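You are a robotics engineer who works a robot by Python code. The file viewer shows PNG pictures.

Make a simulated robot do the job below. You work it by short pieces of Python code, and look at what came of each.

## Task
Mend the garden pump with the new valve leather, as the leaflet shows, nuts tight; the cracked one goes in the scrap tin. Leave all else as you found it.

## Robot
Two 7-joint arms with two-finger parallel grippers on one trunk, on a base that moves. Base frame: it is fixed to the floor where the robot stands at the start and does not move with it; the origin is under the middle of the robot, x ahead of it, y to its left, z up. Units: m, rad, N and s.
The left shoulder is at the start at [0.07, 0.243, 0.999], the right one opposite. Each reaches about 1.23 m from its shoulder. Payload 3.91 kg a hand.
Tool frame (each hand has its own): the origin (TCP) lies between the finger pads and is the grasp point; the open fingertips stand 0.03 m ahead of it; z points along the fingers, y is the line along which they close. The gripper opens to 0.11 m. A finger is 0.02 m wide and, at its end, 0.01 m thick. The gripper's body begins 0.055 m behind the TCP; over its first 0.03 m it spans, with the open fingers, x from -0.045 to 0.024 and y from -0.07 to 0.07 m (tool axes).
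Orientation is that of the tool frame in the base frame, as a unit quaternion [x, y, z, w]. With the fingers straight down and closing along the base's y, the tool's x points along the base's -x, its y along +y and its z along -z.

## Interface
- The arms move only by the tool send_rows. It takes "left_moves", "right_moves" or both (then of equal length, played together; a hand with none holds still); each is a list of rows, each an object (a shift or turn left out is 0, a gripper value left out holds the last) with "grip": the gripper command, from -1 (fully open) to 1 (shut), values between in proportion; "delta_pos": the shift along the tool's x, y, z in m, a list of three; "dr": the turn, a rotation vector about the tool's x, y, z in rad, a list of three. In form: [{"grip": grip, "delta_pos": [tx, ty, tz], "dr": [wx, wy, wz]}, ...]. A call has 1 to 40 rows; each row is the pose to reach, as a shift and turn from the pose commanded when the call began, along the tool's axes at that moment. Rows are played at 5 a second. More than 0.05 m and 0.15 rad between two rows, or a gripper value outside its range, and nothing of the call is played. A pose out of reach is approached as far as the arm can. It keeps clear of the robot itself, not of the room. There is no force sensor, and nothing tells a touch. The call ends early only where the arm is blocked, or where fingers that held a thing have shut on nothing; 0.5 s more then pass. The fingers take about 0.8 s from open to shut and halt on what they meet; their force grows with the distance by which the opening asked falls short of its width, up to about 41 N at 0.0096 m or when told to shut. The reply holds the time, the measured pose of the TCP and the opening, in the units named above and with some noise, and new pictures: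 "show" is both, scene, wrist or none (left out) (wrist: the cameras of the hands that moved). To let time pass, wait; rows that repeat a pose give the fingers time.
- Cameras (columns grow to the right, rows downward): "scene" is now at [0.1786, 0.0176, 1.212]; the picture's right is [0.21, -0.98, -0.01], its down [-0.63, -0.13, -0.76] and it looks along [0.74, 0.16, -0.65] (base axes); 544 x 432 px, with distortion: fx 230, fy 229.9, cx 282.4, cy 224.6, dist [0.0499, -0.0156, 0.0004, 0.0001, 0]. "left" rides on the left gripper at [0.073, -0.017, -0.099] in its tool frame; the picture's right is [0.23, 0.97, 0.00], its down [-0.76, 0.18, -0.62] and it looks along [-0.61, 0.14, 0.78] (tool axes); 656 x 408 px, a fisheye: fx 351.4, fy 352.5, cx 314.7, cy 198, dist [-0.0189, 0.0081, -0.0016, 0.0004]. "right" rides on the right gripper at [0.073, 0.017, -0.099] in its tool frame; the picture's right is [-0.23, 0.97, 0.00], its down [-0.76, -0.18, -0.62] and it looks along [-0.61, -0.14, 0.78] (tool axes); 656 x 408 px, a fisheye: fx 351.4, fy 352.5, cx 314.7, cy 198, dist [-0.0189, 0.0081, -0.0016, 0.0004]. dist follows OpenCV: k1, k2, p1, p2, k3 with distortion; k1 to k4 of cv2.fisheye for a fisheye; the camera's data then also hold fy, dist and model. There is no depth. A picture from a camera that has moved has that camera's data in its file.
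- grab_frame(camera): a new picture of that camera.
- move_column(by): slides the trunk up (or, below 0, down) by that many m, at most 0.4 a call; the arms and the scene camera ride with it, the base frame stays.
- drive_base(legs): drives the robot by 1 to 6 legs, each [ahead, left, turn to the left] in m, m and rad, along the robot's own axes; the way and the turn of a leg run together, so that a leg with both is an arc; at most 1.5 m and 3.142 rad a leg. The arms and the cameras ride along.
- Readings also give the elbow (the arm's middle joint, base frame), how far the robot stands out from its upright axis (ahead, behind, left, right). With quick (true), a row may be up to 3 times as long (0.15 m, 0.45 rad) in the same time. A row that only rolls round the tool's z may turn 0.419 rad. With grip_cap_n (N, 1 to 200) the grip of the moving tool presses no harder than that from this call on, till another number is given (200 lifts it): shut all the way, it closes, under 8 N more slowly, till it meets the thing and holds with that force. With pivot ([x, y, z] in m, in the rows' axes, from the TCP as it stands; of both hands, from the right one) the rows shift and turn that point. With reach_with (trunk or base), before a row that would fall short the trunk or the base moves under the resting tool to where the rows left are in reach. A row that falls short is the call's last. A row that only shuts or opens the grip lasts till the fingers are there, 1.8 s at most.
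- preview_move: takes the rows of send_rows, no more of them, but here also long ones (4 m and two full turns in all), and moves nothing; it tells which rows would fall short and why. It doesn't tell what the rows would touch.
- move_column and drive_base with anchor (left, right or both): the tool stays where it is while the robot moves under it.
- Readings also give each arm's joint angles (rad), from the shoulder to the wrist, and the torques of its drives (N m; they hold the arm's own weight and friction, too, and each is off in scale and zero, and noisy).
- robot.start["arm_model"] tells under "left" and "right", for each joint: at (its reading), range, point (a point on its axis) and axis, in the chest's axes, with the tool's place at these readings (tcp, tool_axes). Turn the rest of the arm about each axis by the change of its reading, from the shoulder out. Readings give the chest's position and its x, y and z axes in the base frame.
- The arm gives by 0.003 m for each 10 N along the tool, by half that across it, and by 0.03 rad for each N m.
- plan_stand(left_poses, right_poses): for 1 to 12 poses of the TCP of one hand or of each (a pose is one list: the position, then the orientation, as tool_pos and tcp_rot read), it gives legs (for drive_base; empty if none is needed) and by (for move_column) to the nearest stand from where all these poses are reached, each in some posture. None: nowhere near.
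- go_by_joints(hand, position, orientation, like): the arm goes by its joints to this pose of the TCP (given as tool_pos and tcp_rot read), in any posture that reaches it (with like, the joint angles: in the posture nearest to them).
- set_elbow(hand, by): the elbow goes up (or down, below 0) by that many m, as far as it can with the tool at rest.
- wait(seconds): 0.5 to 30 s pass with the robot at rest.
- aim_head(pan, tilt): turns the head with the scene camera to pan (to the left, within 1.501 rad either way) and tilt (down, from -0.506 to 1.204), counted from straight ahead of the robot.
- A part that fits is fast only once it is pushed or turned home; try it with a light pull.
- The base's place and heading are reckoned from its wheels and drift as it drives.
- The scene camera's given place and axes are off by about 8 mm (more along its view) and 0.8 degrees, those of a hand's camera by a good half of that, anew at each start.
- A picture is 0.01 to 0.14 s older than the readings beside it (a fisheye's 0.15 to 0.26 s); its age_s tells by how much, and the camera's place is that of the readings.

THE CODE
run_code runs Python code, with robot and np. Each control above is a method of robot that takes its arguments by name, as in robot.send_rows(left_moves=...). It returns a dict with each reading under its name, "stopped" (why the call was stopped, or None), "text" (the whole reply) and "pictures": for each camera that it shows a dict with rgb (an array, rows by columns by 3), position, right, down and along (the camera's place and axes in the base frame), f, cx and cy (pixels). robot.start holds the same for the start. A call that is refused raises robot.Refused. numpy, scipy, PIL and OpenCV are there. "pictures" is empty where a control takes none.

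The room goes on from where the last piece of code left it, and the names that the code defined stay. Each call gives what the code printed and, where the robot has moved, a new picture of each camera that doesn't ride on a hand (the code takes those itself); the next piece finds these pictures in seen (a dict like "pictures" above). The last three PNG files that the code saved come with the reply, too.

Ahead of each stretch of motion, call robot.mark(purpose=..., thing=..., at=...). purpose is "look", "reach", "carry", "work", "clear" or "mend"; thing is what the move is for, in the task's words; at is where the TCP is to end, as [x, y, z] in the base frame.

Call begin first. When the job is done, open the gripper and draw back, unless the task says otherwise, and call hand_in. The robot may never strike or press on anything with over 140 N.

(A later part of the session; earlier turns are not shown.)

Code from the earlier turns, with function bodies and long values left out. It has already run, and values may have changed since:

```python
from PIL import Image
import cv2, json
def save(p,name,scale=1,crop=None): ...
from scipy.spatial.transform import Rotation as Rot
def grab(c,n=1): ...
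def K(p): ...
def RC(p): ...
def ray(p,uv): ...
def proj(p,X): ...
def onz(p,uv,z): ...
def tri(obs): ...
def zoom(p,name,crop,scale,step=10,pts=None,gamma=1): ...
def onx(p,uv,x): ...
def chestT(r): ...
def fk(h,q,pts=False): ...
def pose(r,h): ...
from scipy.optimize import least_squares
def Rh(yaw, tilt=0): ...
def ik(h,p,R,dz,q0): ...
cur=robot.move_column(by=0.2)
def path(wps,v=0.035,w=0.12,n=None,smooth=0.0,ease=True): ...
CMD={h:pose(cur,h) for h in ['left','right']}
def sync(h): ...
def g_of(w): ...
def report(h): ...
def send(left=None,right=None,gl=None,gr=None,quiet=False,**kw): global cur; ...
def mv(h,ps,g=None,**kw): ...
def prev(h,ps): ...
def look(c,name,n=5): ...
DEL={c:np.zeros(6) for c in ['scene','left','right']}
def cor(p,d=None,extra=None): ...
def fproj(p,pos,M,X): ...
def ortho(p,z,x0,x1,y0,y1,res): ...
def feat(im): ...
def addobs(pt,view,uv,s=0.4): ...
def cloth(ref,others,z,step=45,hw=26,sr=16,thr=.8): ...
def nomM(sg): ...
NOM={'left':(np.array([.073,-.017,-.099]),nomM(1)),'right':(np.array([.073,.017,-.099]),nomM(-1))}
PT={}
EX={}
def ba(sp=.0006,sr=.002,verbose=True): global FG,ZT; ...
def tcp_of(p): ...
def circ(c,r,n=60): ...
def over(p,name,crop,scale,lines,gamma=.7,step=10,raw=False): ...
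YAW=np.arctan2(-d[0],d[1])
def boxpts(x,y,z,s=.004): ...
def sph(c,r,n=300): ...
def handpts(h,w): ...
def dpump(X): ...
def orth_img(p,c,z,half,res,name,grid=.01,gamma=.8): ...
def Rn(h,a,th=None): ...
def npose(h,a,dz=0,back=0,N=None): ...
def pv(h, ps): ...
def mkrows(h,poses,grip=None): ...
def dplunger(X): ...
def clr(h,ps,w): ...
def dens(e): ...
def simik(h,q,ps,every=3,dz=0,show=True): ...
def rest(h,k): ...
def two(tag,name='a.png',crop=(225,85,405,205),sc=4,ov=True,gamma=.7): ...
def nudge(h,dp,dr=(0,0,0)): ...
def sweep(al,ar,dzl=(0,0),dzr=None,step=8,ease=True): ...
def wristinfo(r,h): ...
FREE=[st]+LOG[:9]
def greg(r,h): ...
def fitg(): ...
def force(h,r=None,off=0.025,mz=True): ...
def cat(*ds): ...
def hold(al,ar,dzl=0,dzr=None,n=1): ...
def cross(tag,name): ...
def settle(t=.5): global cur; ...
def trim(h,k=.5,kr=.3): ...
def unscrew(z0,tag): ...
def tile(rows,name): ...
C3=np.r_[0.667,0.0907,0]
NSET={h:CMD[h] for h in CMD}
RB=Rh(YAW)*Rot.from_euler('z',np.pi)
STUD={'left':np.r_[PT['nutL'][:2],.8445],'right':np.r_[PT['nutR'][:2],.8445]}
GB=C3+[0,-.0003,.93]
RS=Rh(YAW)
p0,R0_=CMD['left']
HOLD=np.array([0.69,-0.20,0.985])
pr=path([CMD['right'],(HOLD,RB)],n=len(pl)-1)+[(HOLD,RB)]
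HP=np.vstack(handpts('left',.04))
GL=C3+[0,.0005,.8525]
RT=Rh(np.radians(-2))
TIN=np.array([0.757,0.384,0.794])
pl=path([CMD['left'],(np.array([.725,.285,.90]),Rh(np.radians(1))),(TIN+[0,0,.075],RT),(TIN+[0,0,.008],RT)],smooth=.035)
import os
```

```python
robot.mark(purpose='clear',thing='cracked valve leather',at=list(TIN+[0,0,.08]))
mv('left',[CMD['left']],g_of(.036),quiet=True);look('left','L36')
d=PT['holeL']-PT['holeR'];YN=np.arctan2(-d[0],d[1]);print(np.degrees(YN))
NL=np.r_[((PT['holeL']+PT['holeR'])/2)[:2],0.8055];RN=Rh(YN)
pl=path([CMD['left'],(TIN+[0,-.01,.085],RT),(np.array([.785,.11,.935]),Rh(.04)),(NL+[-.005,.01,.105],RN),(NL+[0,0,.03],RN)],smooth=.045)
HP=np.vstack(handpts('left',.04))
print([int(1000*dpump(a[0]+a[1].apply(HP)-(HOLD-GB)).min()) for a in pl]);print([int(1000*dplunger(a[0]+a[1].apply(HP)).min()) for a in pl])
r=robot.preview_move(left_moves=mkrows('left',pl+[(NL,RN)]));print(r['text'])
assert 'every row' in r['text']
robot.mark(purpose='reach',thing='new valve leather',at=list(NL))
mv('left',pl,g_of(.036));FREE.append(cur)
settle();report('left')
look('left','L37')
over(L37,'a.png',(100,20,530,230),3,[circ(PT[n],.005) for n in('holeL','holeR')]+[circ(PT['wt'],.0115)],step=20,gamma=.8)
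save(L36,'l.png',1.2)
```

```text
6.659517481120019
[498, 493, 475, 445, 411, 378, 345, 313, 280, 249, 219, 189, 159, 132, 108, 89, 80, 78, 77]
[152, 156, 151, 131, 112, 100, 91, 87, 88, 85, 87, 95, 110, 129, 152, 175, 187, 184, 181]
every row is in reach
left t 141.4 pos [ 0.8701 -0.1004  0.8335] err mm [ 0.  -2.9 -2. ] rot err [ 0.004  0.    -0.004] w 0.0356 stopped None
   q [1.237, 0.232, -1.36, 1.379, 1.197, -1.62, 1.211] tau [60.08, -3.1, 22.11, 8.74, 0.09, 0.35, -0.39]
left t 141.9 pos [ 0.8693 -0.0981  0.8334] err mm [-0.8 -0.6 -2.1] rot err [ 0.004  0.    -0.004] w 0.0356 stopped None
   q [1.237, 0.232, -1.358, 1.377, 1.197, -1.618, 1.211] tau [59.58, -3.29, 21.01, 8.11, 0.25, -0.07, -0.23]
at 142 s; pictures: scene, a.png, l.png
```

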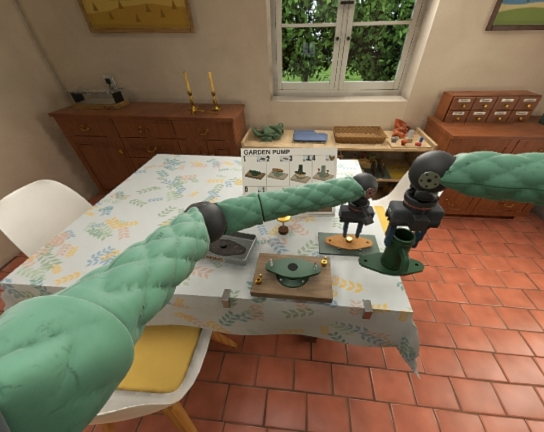

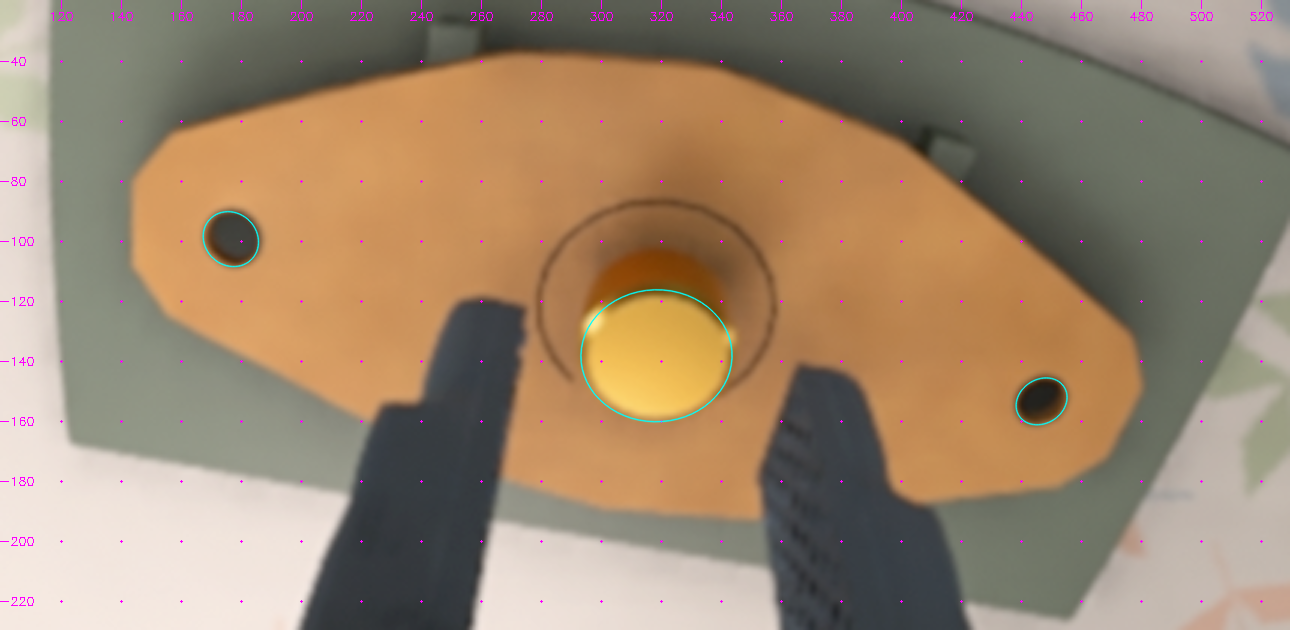

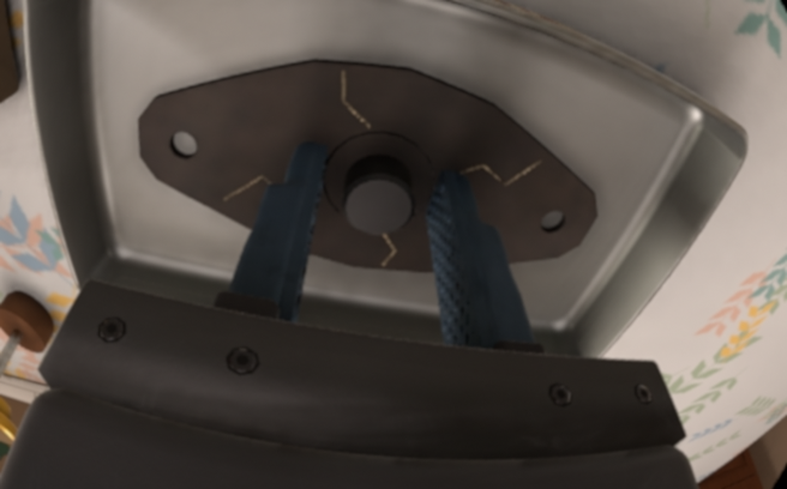

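```python
trim('left',.6,.3)
mv('left',[(NL+[0,0,z],RN) for z in(.017,.006,0)],g_of(.034),quiet=True)
mv('left',[(NL,RN)],1);print(force('left'))
look('left','L38')
assert .02<cur['left_width']<.025
robot.mark(purpose='carry',thing='new valve leather, onto the studs',at=list(GL))
ABOVE=GL+[0,0,.035]
pl=path([CMD['left'],(NL+[0,0,.10],RN),(np.array([.765,.03,.91]),RS),(GL+[0,0,.058],RS),(ABOVE,RS)],smooth=.02,v=.03)
LP=boxpts((-.04,.04),(-.091,.091),(.018,.036))
print([int(1000*dpump(a[0]+a[1].apply(np.vstack([HP,LP]))-(HOLD-GB)).min()) for a in pl]);print([int(1000*dplunger(a[0]+a[1].apply(np.vstack([HP,LP]))).min()) for a in pl]);print(np.array([a[0] for a in pl]))
zoom(L38,'a.png',(90,20,530,230),3,20)
```

```text
left t 143.3 pos [ 0.8696 -0.0991  0.8043] err mm [-0.5 -1.6 -1.2] rot err [ 0.004  0.    -0.004] w 0.0227 stopped None
   q [1.21, 0.229, -1.368, 1.356, 1.175, -1.592, 1.199] tau [59.57, -2.1, 21.13, 8.48, 0.27, 0.35, -0.04]
[ 0.39 -0.82 -2.21  0.18]
[77, 77, 77, 77, 81, 91, 91, 98, 109, 120, 134, 152, 169, 170]
[140, 140, 140, 133, 112, 95, 84, 79, 83, 99, 121, 144, 163, 163]
[[ 0.8701 -0.0975  0.8205]
 [ 0.8701 -0.0975  0.8504]
 [ 0.8701 -0.0975  0.8803]
 [ 0.8622 -0.0879  0.9048]
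 [ 0.8432 -0.0649  0.9066]
 [ 0.8242 -0.0419  0.9075]
 [ 0.8052 -0.0188  0.9083]
 [ 0.7862  0.0043  0.9091]
 [ 0.7663  0.0266  0.9098]
 [ 0.7422  0.0443  0.9101]
 [ 0.7168  0.0601  0.9102]
 [ 0.6914  0.076   0.9104]
 [ 0.6681  0.0905  0.9021]
 [ 0.667   0.0912  0.8875]]
at 143 s; pictures: scene, a.png
```

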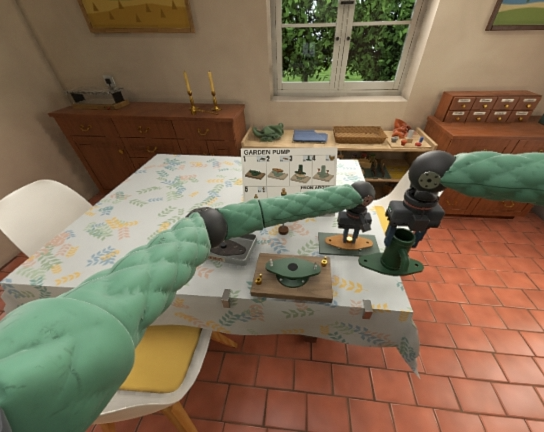

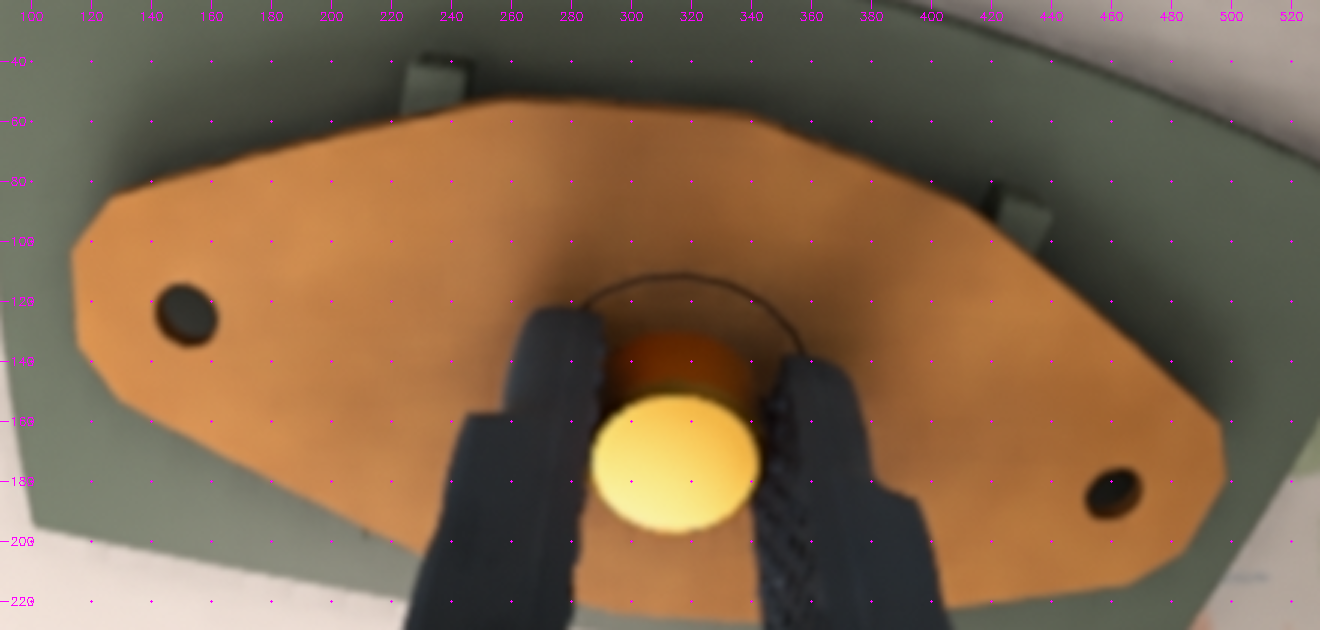

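```python
ABOVE=C3+[0,0,.884]
pl=pl[:-1]+[(ABOVE+[0,0,.006],RS),(ABOVE,RS)]
mv('left',pl,1);settle();report('left')
look('left','L39',8);look('right','R39')
over(L39,'a.png',(90,0,560,250),2.8,[circ(s,.003) for s in STUD.values()]+[circ(np.r_[s[:2],pose(cur,'left')[0][2]-.0315],.005) for s in STUD.values()],step=20,gamma=.8)
over(R39,'b.png',(0,40,160,200),6,[circ(s,.003) for s in STUD.values()]+[circ(np.r_[s[:2],pose(cur,'left')[0][2]-.0315],.005) for s in STUD.values()],step=20)
zoom(L32,'c.png',(90,0,560,250),2.8,20,gamma=.8)
```

```text
left t 146.8 pos [0.6679 0.0895 0.8834] err mm [ 0.9 -1.2 -0.6] rot err [ 0.004  0.    -0.004] w 0.0227 stopped None
   q [1.157, 0.695, -1.307, 2.073, 1.258, -1.707, 1.428] tau [47.13, 5.52, 23.18, 7.45, 0.4, 0.11, 0.15]
left t 147.3 pos [0.6681 0.0893 0.8835] err mm [ 1.1 -1.4 -0.5] rot err [ 0.004  0.    -0.004] w 0.0227 stopped None
   q [1.157, 0.693, -1.307, 2.073, 1.258, -1.707, 1.428] tau [48.24, 2.38, 21.25, 6.46, 0.2, 0.01, 0.03]
at 147 s; pictures: scene, a.png, b.png, c.png
```

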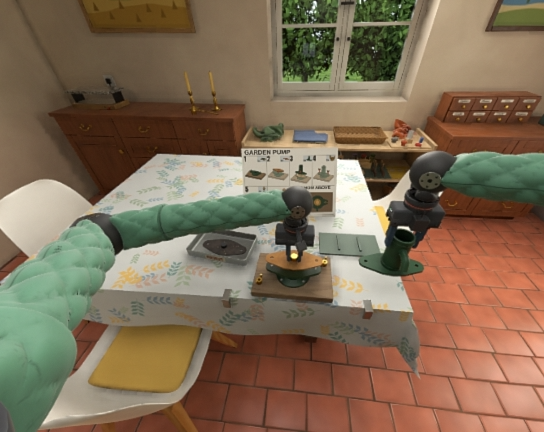

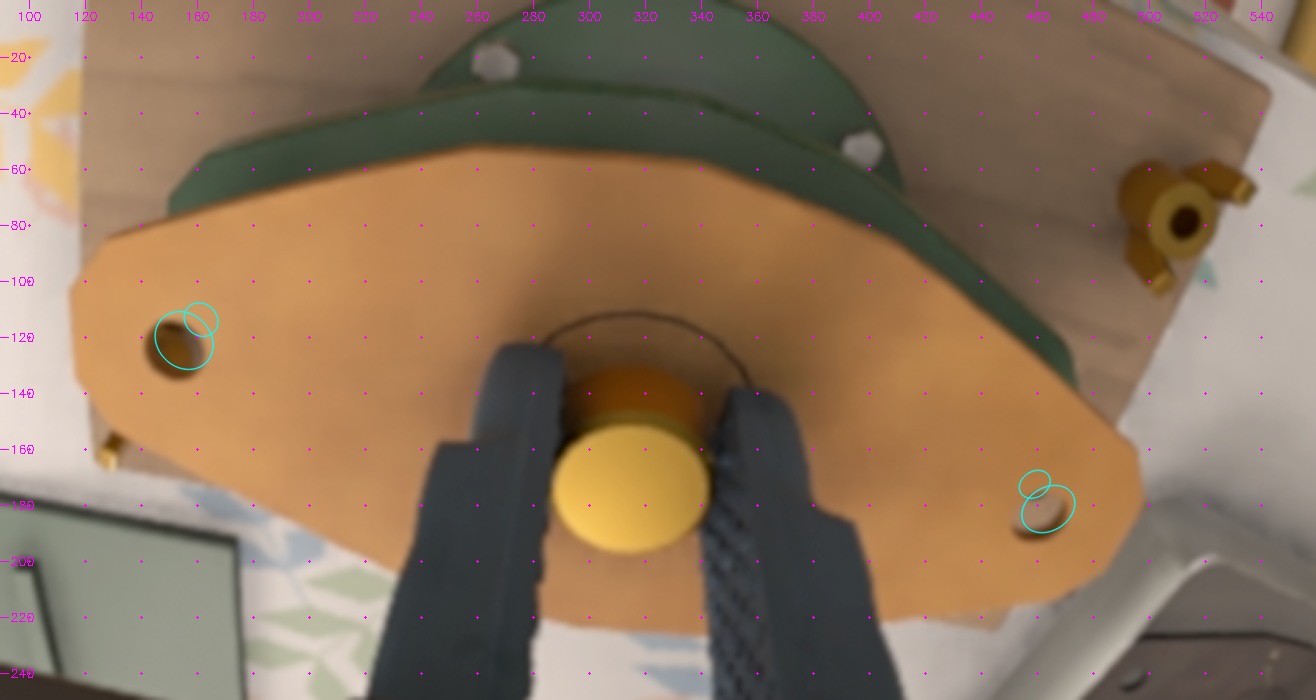

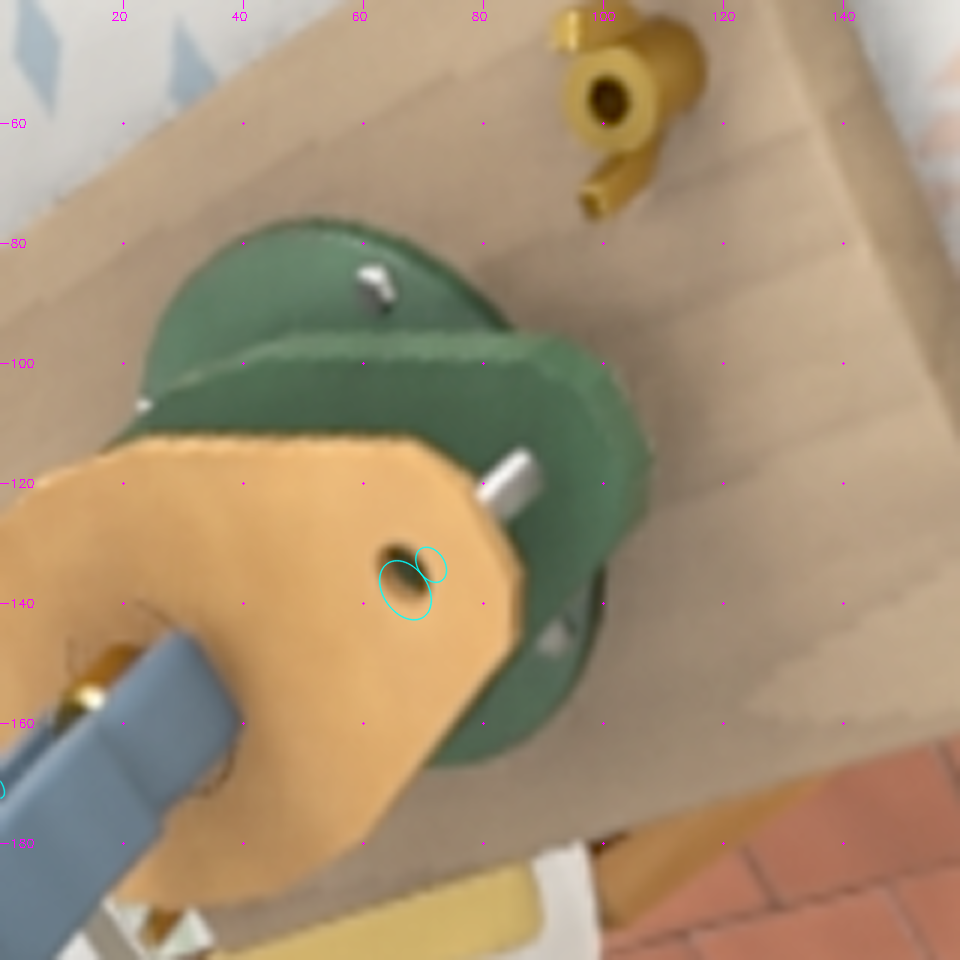

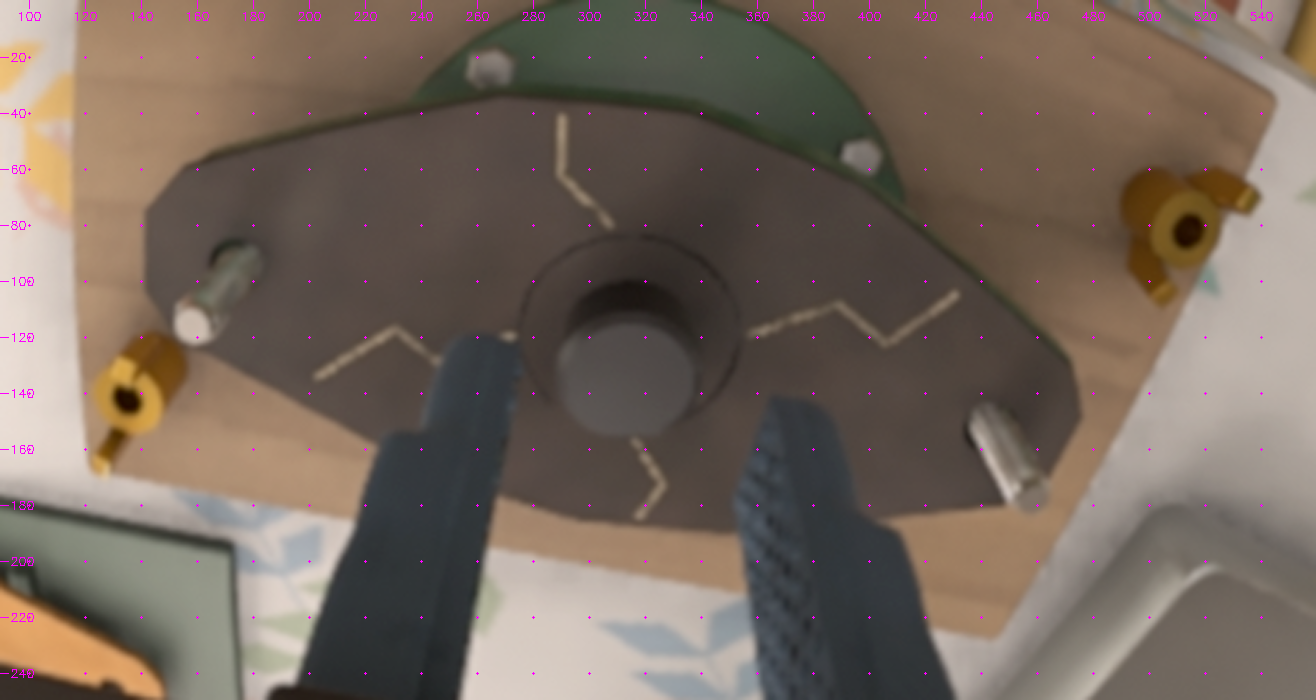

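```python
def dsp(x,y,o=(90,0),s=2.8): return (o[0]+x/s-.5,o[1]+y/s-.5)
q=cor(L39)
sR=onz(q,(161.6,112.3),.8440);sL=onz(q,(457.9,172.2),.8440);print(sR,sL,np.linalg.norm(sR-sL))
for z in[.851,.852,.853]:
    hR=onz(q,dsp(177,350),z);hL=onz(q,dsp(1039,516),z);print(z,hR,hL,np.linalg.norm(hR-hL),(sR-hR)[:2],(sL-hL)[:2])
```

```text
[0.6749 0.0192 0.844 ] [0.6591 0.1618 0.844 ] 0.14349490355636974
0.851 [0.6779 0.0179 0.851 ] [0.6611 0.162  0.851 ] 0.14504344107971287 [-0.003   0.0013] [-0.002  -0.0002]
0.852 [0.6773 0.0183 0.852 ] [0.6606 0.1612 0.852 ] 0.14391755225337066 [-0.0024  0.0009] [-0.0015  0.0006]
0.853 [0.6767 0.0186 0.853 ] [0.6601 0.1604 0.853 ] 0.1427916634270284 [-0.0017  0.0006] [-0.001   0.0013]
at 147 s; pictures: none, as the robot has not moved
```

```python
RS2=Rot.from_euler('z',-.003)*RS
A2=ABOVE+[-.002,.0008,-.003]
mv('left',[(A2,RS2)],1,quiet=True);settle();report('left');print(force('left'))
look('left','L40',8);look('right','R40')
def holes(p,name,dz=.0315):
    ls=[circ(s,.003) for s in STUD.values()]+[circ(np.r_[s[:2],pose(cur,'left')[0][2]-dz],.005) for s in STUD.values()]
    over(p,'t1.png',(115,90,195,175),8,ls,gamma=.8);over(p,'t2.png',(420,145,500,230),8,ls,gamma=.8);tile([['t1.png','t2.png']],name);return ls
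ls=holes(L40,'a.png')
over(R40,'b.png',(40,100,120,170),10,ls,step=20)
def track(p,q,uv,hw=9,sr=14,guess=None):
    u,v=int(round(uv[0])),int(round(uv[1]));g=uv if guess is None else guess;a,b=int(round(g[0])),int(round(g[1]))
    P=np.pad(p['rgb'],((40,40),(40,40),(0,0)),'edge');Q=np.pad(q['rgb'],((40,40),(40,40),(0,0)),'edge')
    t=P[v+40-hw:v+41+hw,u+40-hw:u+41+hw];s=Q[b+40-hw-sr:b+41+hw+sr,a+40-hw-sr:a+41+hw+sr]
    m=cv2.matchTemplate(s,t,cv2.TM_CCOEFF_NORMED);i,j=np.unravel_index(m[1:-1,1:-1].argmax(),(2*sr-1,2*sr-1));i+=1;j+=1
    di=.5*(m[i-1,j]-m[i+1,j])/(m[i-1,j]-2*m[i,j]+m[i+1,j]);dj=.5*(m[i,j-1]-m[i,j+1])/(m[i,j-1]-2*m[i,j]+m[i,j+1])
    return np.array([uv[0]+a-u+j-sr+dj,uv[1]+b-v+i-sr+di]),m[i,j]
for uv in [(266.3,21.6),(397.4,52.7),(512.4,78.4),(174.9,192.4),(520,198)]:
    t,c=track(L39,L40,uv);print(uv,t-uv,c)
```

```text
left t 148.2 pos [0.6652 0.0899 0.8801] err mm [ 0.2 -1.6 -0.9] rot err [ 0.004  0.    -0.001] w 0.0227 stopped None
   q [1.152, 0.696, -1.309, 2.077, 1.253, -1.705, 1.428] tau [47.2, 3.2, 22.1, 8.01, 0.24, 0.28, -0.36]
[ 0.19 -0.74  1.19 -0.14]
(266.3, 21.6) [-4.375   3.2599] 0.8313442
(397.4, 52.7) [-1.8146  4.1298] 0.97440845
(512.4, 78.4) [-0.3476  3.9924] 0.9875772
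(174.9, 192.4) [-2.3926  4.0408] 0.9923948
(520, 198) [-0.8206  4.1656] 0.98898447
at 148 s; pictures: scene, a.png, b.png
```

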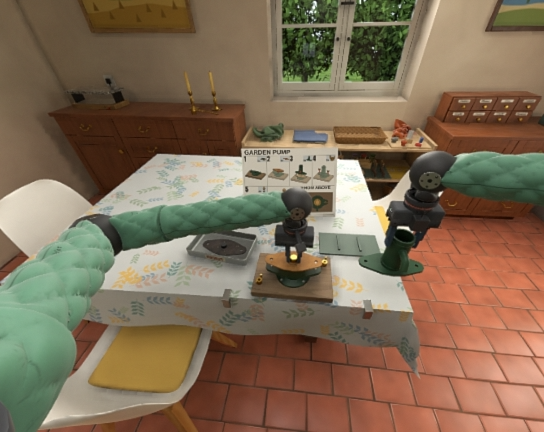

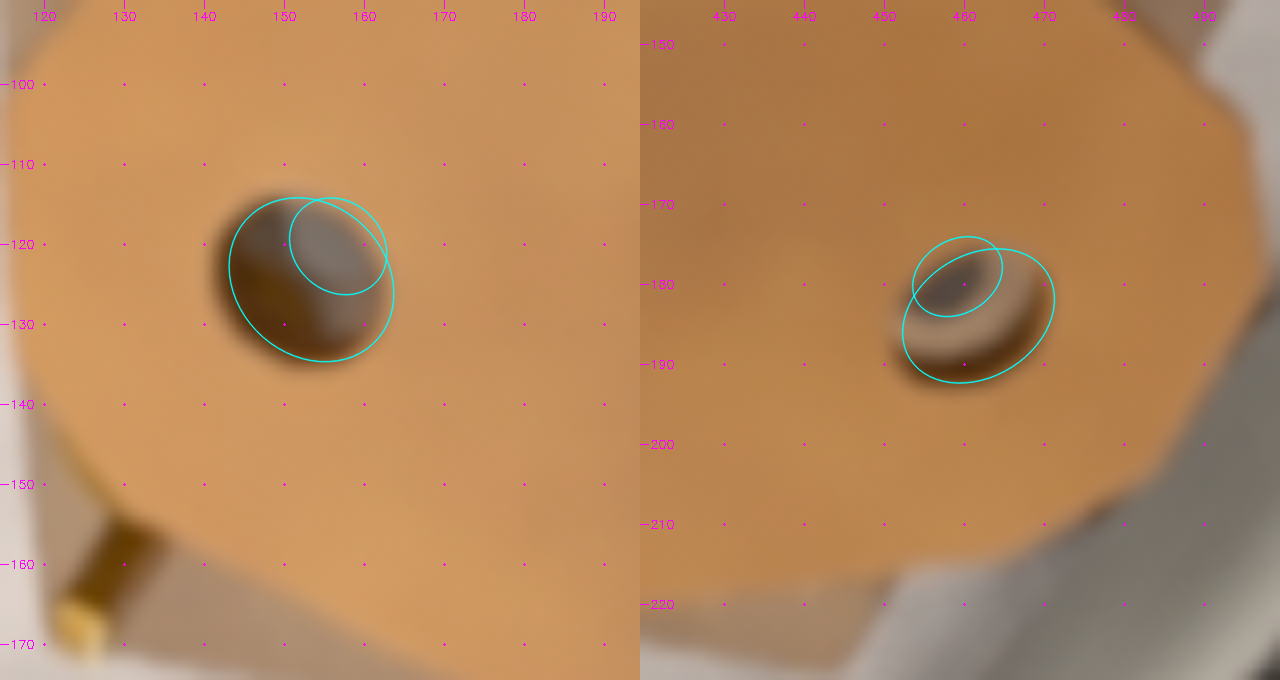

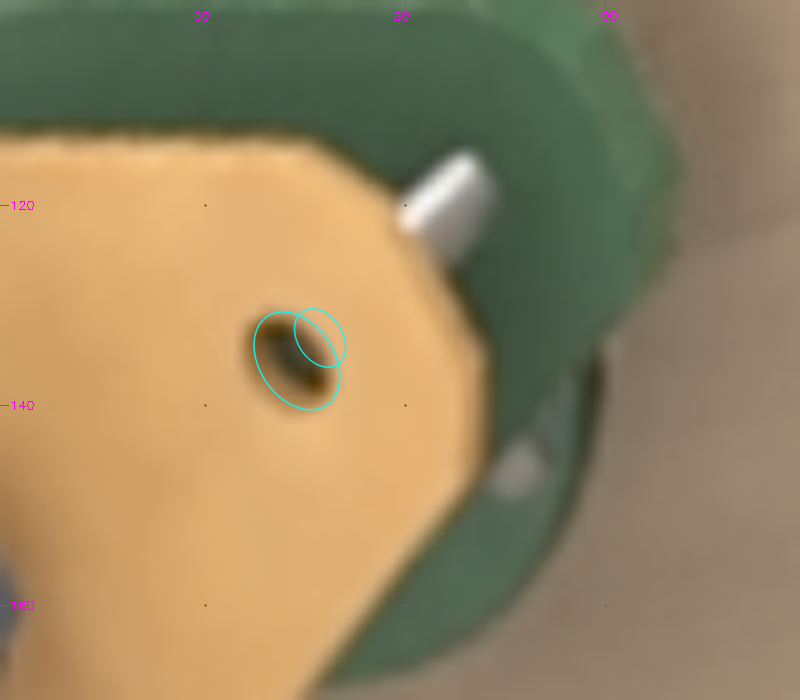

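```python
A3=A2+[0,.0004,0]
def atz(p,z): return np.r_[p[:2],z]
mv('left',[(atz(A3,z),RS2) for z in(.878,.874,.869)],1);f=force('left');print(f)
look('left','L41',2);t,c=track(L40,L41,(262,52),12);print(t,c)
if f[2]>-4 and abs(t[1]-52)<2:
    mv('left',[(atz(A3,z),RS2) for z in(.862,.856,.8525,.850)],1);print(force('left'))
look('left','L42');look('right','R42')
zoom(L42,'a.png',(90,0,560,250),2.8,20,gamma=.8);zoom(R42,'b.png',(0,40,160,200),6,20)
```

```text
left t 149.1 pos [0.6665 0.0911 0.8707] err mm [ 1.5 -0.8  1.7] rot err [-0.002 -0.002  0.001] w 0.0227 stopped None
   q [1.14, 0.7, -1.312, 2.073, 1.239, -1.688, 1.421] tau [46.76, 3.87, 20.8, 6.38, -0.06, 0.42, -0.14]
[ 1.64 -1.   -1.89  0.08]
[261.2258  51.9537] 0.9980167
left t 150.2 pos [0.6665 0.0898 0.8503] err mm [ 1.5 -2.1  0.3] rot err [0.002 0.    0.001] w 0.0227 stopped None
   q [1.119, 0.696, -1.326, 2.061, 1.211, -1.674, 1.414] tau [45.54, 4.03, 20.31, 7.3, 0.23, 0.12, 0.03]
[-0.11 -0.11 -2.    0.25]
at 150 s; pictures: scene, a.png, b.png
```

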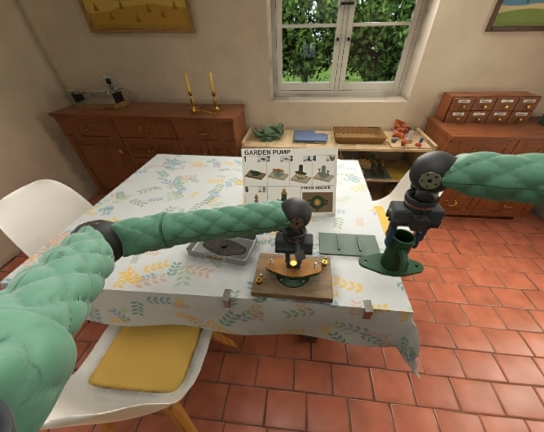

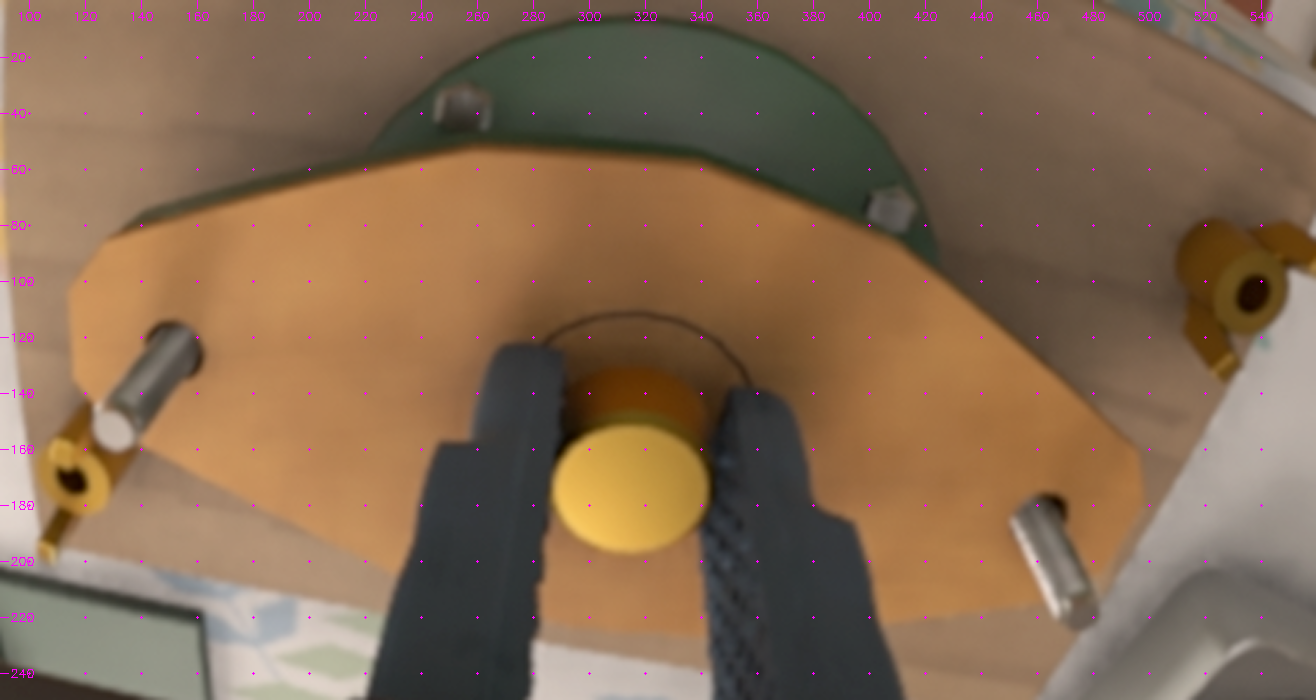

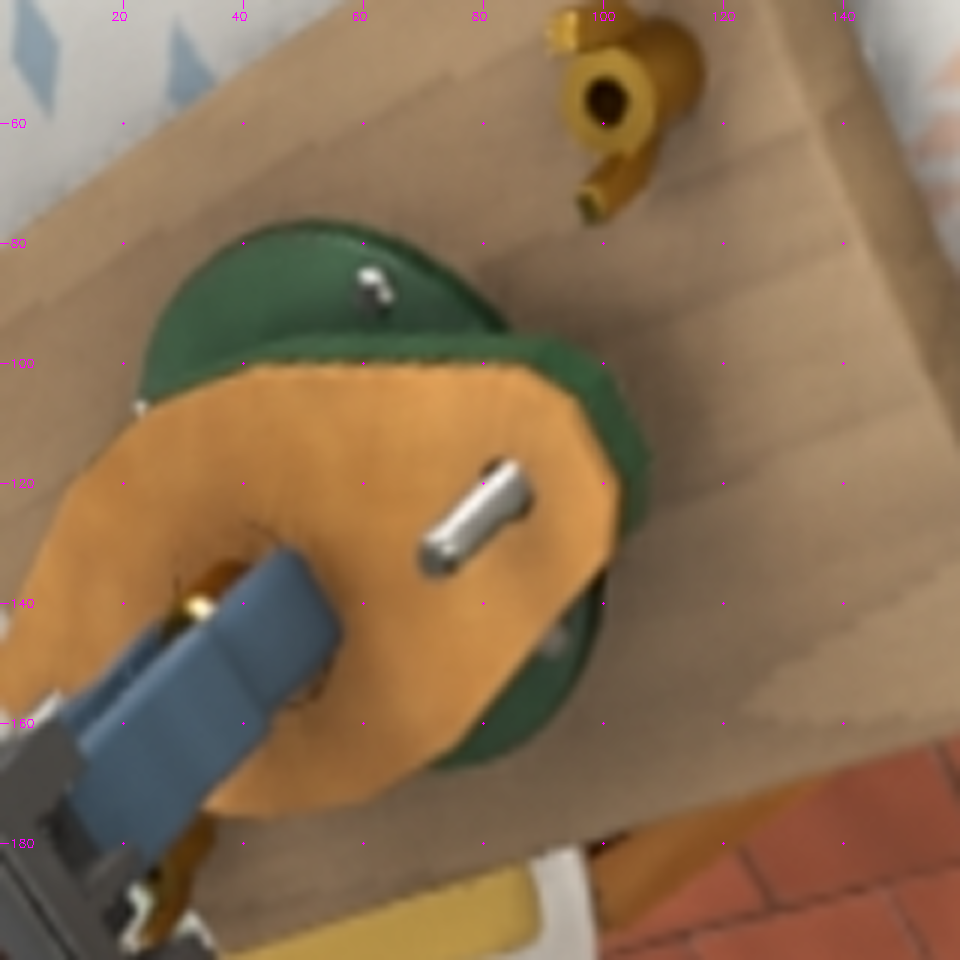

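```python
mv('left',[(atz(A3,.8483),RS2)],1);print(force('left'))
robot.mark(purpose='clear',thing='new valve leather',at=list(atz(A3,.9)))
mv('left',[(atz(A3,.8505),RS2)],g_of(.036));look('left','L43')
zoom(L43,'a.png',(90,0,560,250),2.8,20,gamma=.8)
trim('left',.6,.3)
p0,R0_=CMD['left'];pn,Rn_=NSET['left']
pl=path([CMD['left'],(p0+[0,0,.055],R0_),(np.array([.615,.168,.91]),Rn('left',180,np.radians(25))),(pn+[-.012,0,.055],Rn_),(pn+[-.006,0,.028],Rn_)],smooth=.025,v=.03,w=.1)
BA=GB+[0,0,.031]
pr=[CMD['right']]*2+path([CMD['right'],(GB+[0,0,.05],RB),(BA,RB)],n=len(pl)-2,smooth=.01)
print([int(1000*dpump(a[0]+a[1].apply(HP)-(b[0]-GB)).min()) for a,b in zip(pl,pr)])
def dstud(X): return min(np.hypot(np.hypot(X[:,0]-s[0],X[:,1]-s[1]),np.maximum(X[:,2]-s[2],0)).min() for s in STUD.values())
print([int(1000*dstud(a[0]+a[1].apply(HP))) for a in pl])
print(np.array([b[0] for b in pr]))
print(robot.preview_move(left_moves=mkrows('left',pl),right_moves=mkrows('right',pr))['text'])
for uv in [(201,112.5),(433,64),(312,156)]: print(track(R31,R42,uv,12))
```

```text
left t 150.6 pos [0.6661 0.0901 0.8503] err mm [ 1.1 -1.8  2. ] rot err [ 0.002  0.    -0.001] w 0.0227 stopped None
   q [1.119, 0.698, -1.326, 2.063, 1.211, -1.674, 1.412] tau [43.3, 2.86, 18.29, 7.79, 0.12, -0.29, -0.4]
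[-0.01  1.6  -5.52 -0.18]
left t 151.3 pos [0.6663 0.0909 0.8498] err mm [ 1.3 -1.  -0.7] rot err [ 0.    -0.002 -0.003] w 0.0355 stopped None
   q [1.117, 0.698, -1.326, 2.061, 1.211, -1.672, 1.41] tau [43.4, 4.46, 21.02, 6.73, 0.26, 0.2, -0.28]
[205, 207, 207, 193, 180, 167, 150, 130, 109, 92, 70, 50, 47]
[37, 43, 40, 35, 38, 46, 45, 43, 41, 40, 42, 41, 38]
[[ 0.69   -0.2     0.985 ]
 [ 0.69   -0.2     0.985 ]
 [ 0.6888 -0.1847  0.9847]
 [ 0.6864 -0.1542  0.9842]
 [ 0.684  -0.1236  0.9837]
 [ 0.6815 -0.0931  0.9832]
 [ 0.6791 -0.0625  0.9826]
 [ 0.6767 -0.032   0.9821]
 [ 0.6743 -0.0014  0.9816]
 [ 0.6719  0.0291  0.9811]
 [ 0.6694  0.0597  0.9805]
 [ 0.6671  0.0888  0.9761]
 [ 0.667   0.0904  0.961 ]]
every row is in reach
(array([203.1758, 101.5432]), np.float32(0.61730665))
(array([427.7244,  58.1059]), np.float32(0.68165606))
(array([348.1399, 132.1829]), np.float32(0.827064))
at 151 s; pictures: scene, a.png
```

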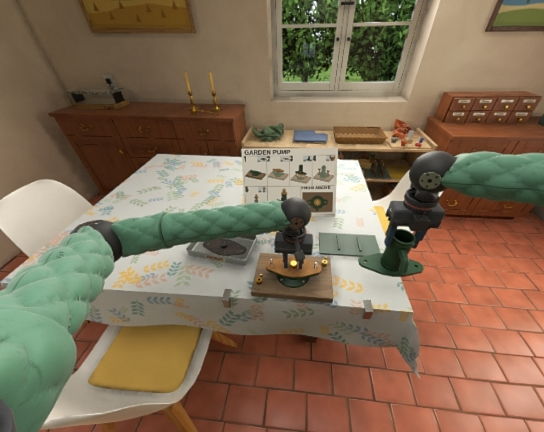

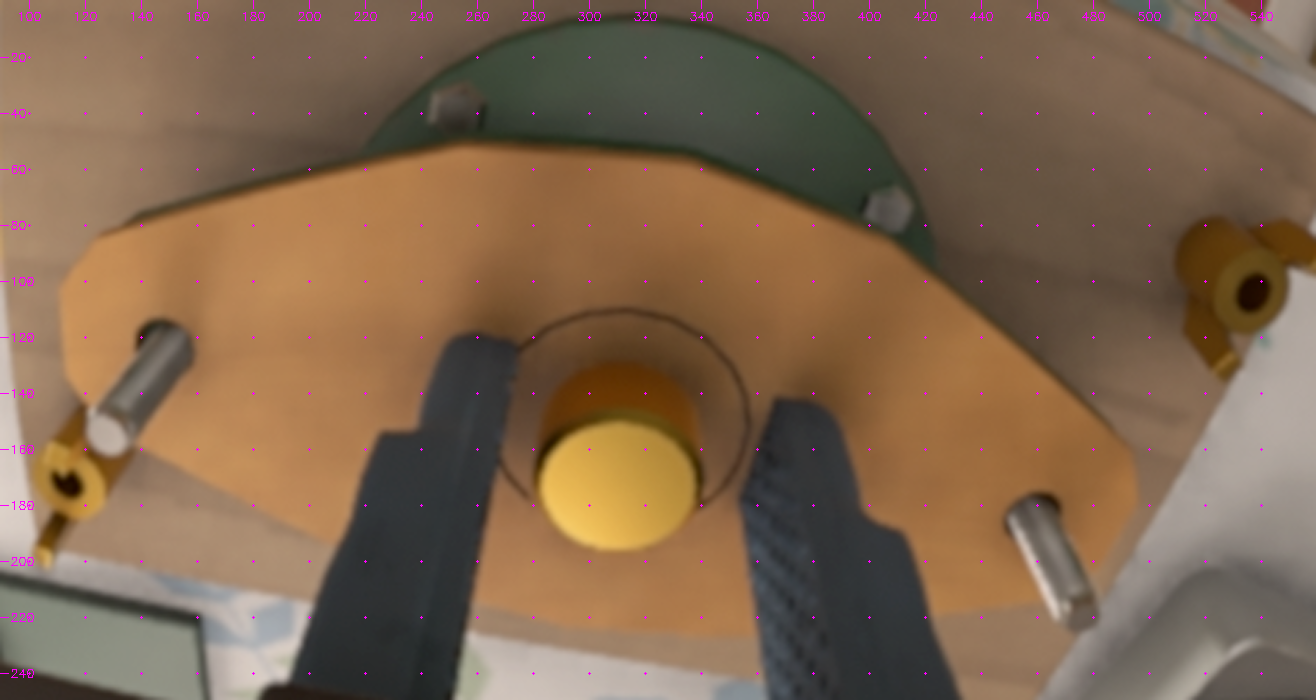

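```python
look('right','R43')
zoom(R31,'t1.png',(150,0,490,170),4,20);zoom(R43,'t2.png',(150,0,490,170),4,20);tile([['t1.png'],['t2.png']],'a.png')
```

```text
at 151 s; pictures: a.png
```

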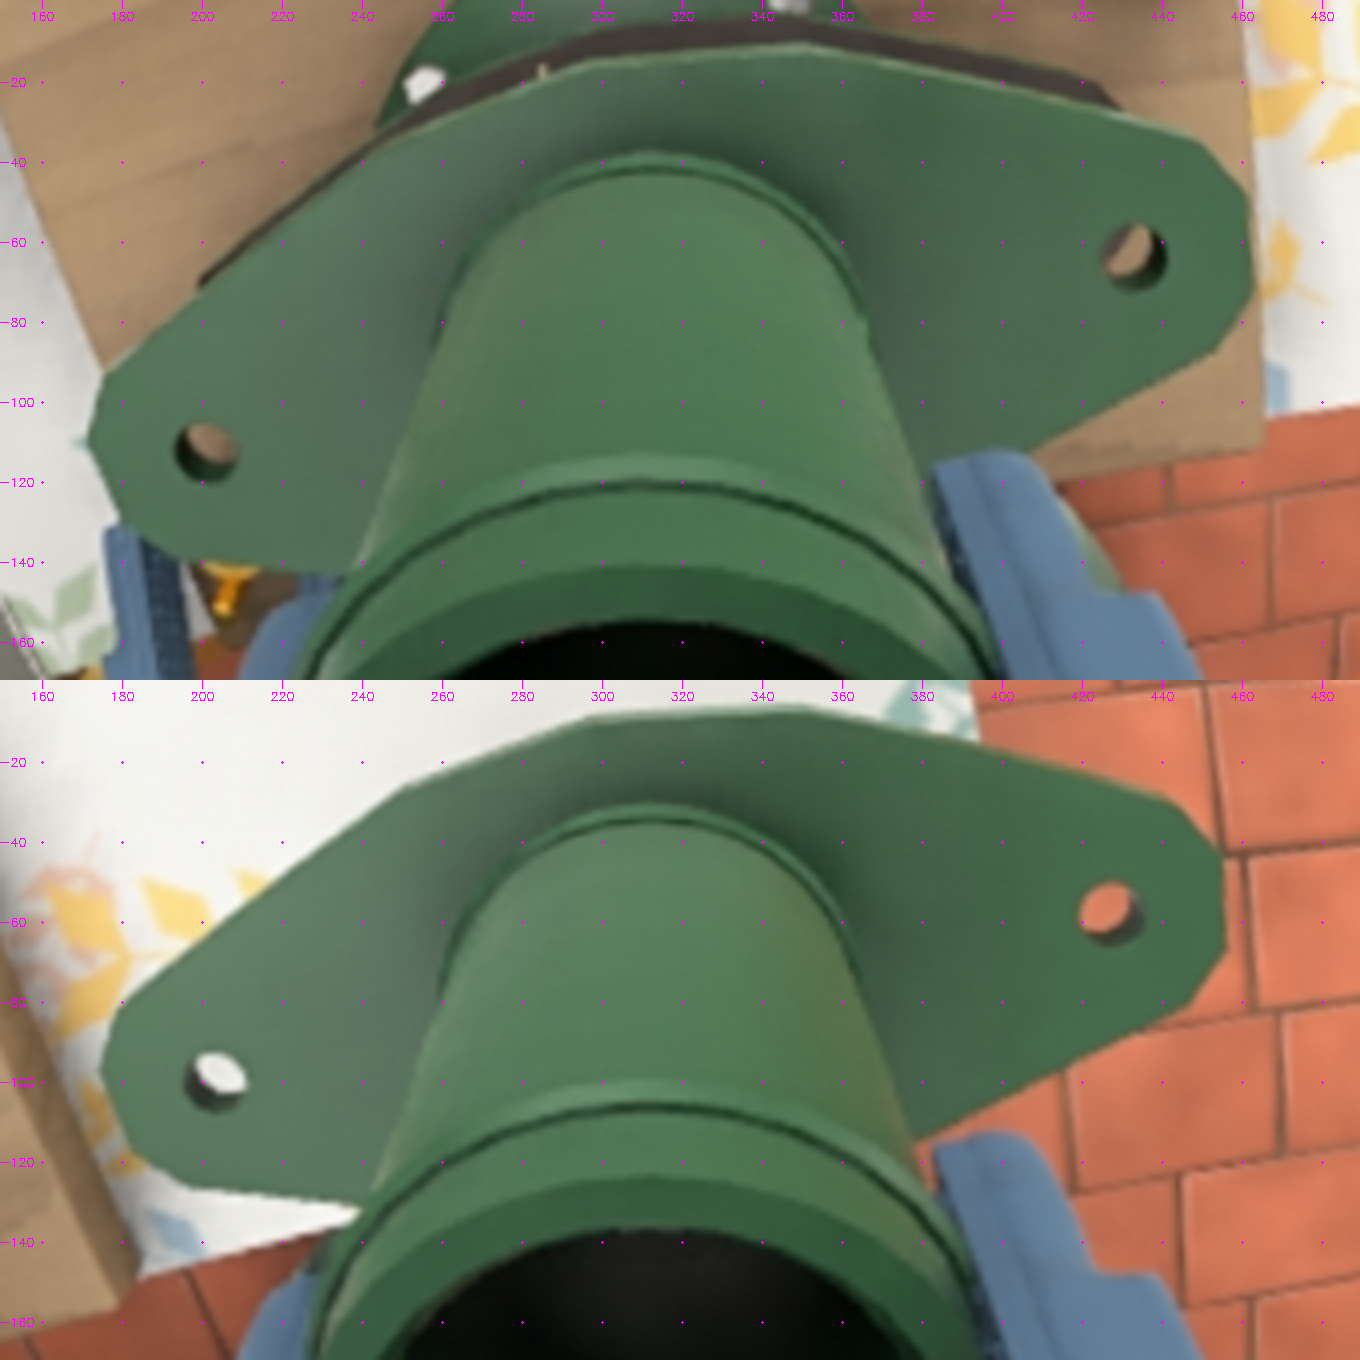

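```python
from scipy.ndimage import map_coordinates, gaussian_filter
def toolcam(p):
    t,M=NOM[p['cam']];d=DEL[p['cam']];q=dict(p);q['position']=t+M@d[:3];q['right'],q['down'],q['along']=(M@Rot.from_rotvec(d[3:]).as_matrix()).T;return q
def snap(p,uv,nrm,rad):
    im=gaussian_filter(np.sqrt(p['rgb'].astype(float)),(0.6,0.6,0));s=np.arange(-rad-.5,rad+.51,.1)
    pts=uv[:,None,:]+s[None,:,None]*nrm[:,None,:]
    v=np.stack([map_coordinates(im[...,c],[pts[...,1],pts[...,0]],order=3,mode='nearest') for c in range(3)],-1)
    g=np.linalg.norm(v[:,10:]-v[:,:-10],axis=2);k=g.argmax(1);return uv+s[5:-5][k][:,None]*nrm,g.max(1)
def contour(q,X,Tn):
    a=proj(q,X);b=proj(q,X+Tn*1e-4);t=b-a;t/=np.linalg.norm(t,axis=1)[:,None];return a,np.c_[-t[:,1],t[:,0]]
def ring(c,r,n,a0=0,a1=360):
    t=np.radians(np.linspace(a0,a1,n,endpoint=False));return np.array(c)+r*np.c_[np.cos(t),np.sin(t),0*t],np.c_[-np.sin(t),np.cos(t),0*t]
q=toolcam(R31);zf=.9299-.8285;zr=.9299-.945
h1=onz(q,(201.2,112.6),zf);h2=onz(q,(433,63.8),zf);print(h1,h2,np.linalg.norm(h1-h2))
cB=(h1+h2)/2
parts=[ring(h1,.005,24),ring(h2,.005,24),ring([cB[0],cB[1],zr],.0245,40,-85,85),ring([cB[0],cB[1],zr],.0295,24,135,225)]
poly=[onz(q,u,zf) for u in [(230,142.3),(200,140)]],[onz(q,u,zf) for u in [(412,110),(450,89.3)]],[onz(q,u,zf) for u in [(462,54),(462.6,70)]]
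for a,b in poly: parts.append((np.linspace(a,b,8),np.tile((b-a)/np.linalg.norm(b-a),(8,1))))
BX=np.vstack([a for a,b in parts]);BT=np.vstack([b for a,b in parts])
a,nr=contour(q,BX,BT);e,g=snap(R31,a,nr,3.5)
e[:48]=snap(R31,a[:48],nr[:48],1.2)[0]
BX=np.array([onz(q,u,x[2]) for u,x in zip(e,BX)])
def tf(x,X): return cB+Rot.from_rotvec(x[3:]).apply(X-cB)+x[:3]
def fitbar(p,x0):
    q=toolcam(p);x=np.array(x0,float)
    for rad in[3,2,1.2,1,.8]:
        a,nr=contour(q,tf(x,BX),BT);e,g=snap(p,a,nr,rad)
        s=least_squares(lambda y:((proj(q,tf(y,BX))-e)*nr).sum(1),x,loss='cauchy',f_scale=.4,x_scale=1e-3);x=s.x
    return x,np.median(abs(s.fun))
x=np.zeros(6);t0=R31['cur']['t']
for p in[R31,R32,R35,R39,R40,R43]:
    t=p['cur']['t'];x0=np.array([0,0,.00041*(t-t0),0,0,0]) if t-t0<5 else x*(t-t0)/(tl-t0)
    x,m=fitbar(p,x0);tl=t;print(t,(x*1000).round(1),m)
XB=x
zoom(R43,'a.png',(150,0,490,290),3.6,20,pts=proj(toolcam(R43),tf(x,BX)))
```

```text
[ 0.0024 -0.0721  0.1014] [0.001  0.0717 0.1014] 0.14379380456628646
126.8 [-0.   0.   0.  -0.   0.1  0.1] 0.004289190325553989
130.4 [ 0.6 -0.1  1.3  1.1  3.3  2.5] 0.29279887847943353
136.5 [ 0.8 -0.3  3.9  2.7  6.3  8.8] 0.21072409535240091
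147.3 [ 1.9 -0.1  8.8  1.6 17.5 20.7] 0.30722447330508296
148.2 [ 2.  -0.1  9.3  1.7 18.8 21.9] 0.3271684845967379
151.3 [ 2.4 -0.2 10.7  1.9 22.6 28.5] 0.2768155772447055
at 151 s; pictures: a.png
```

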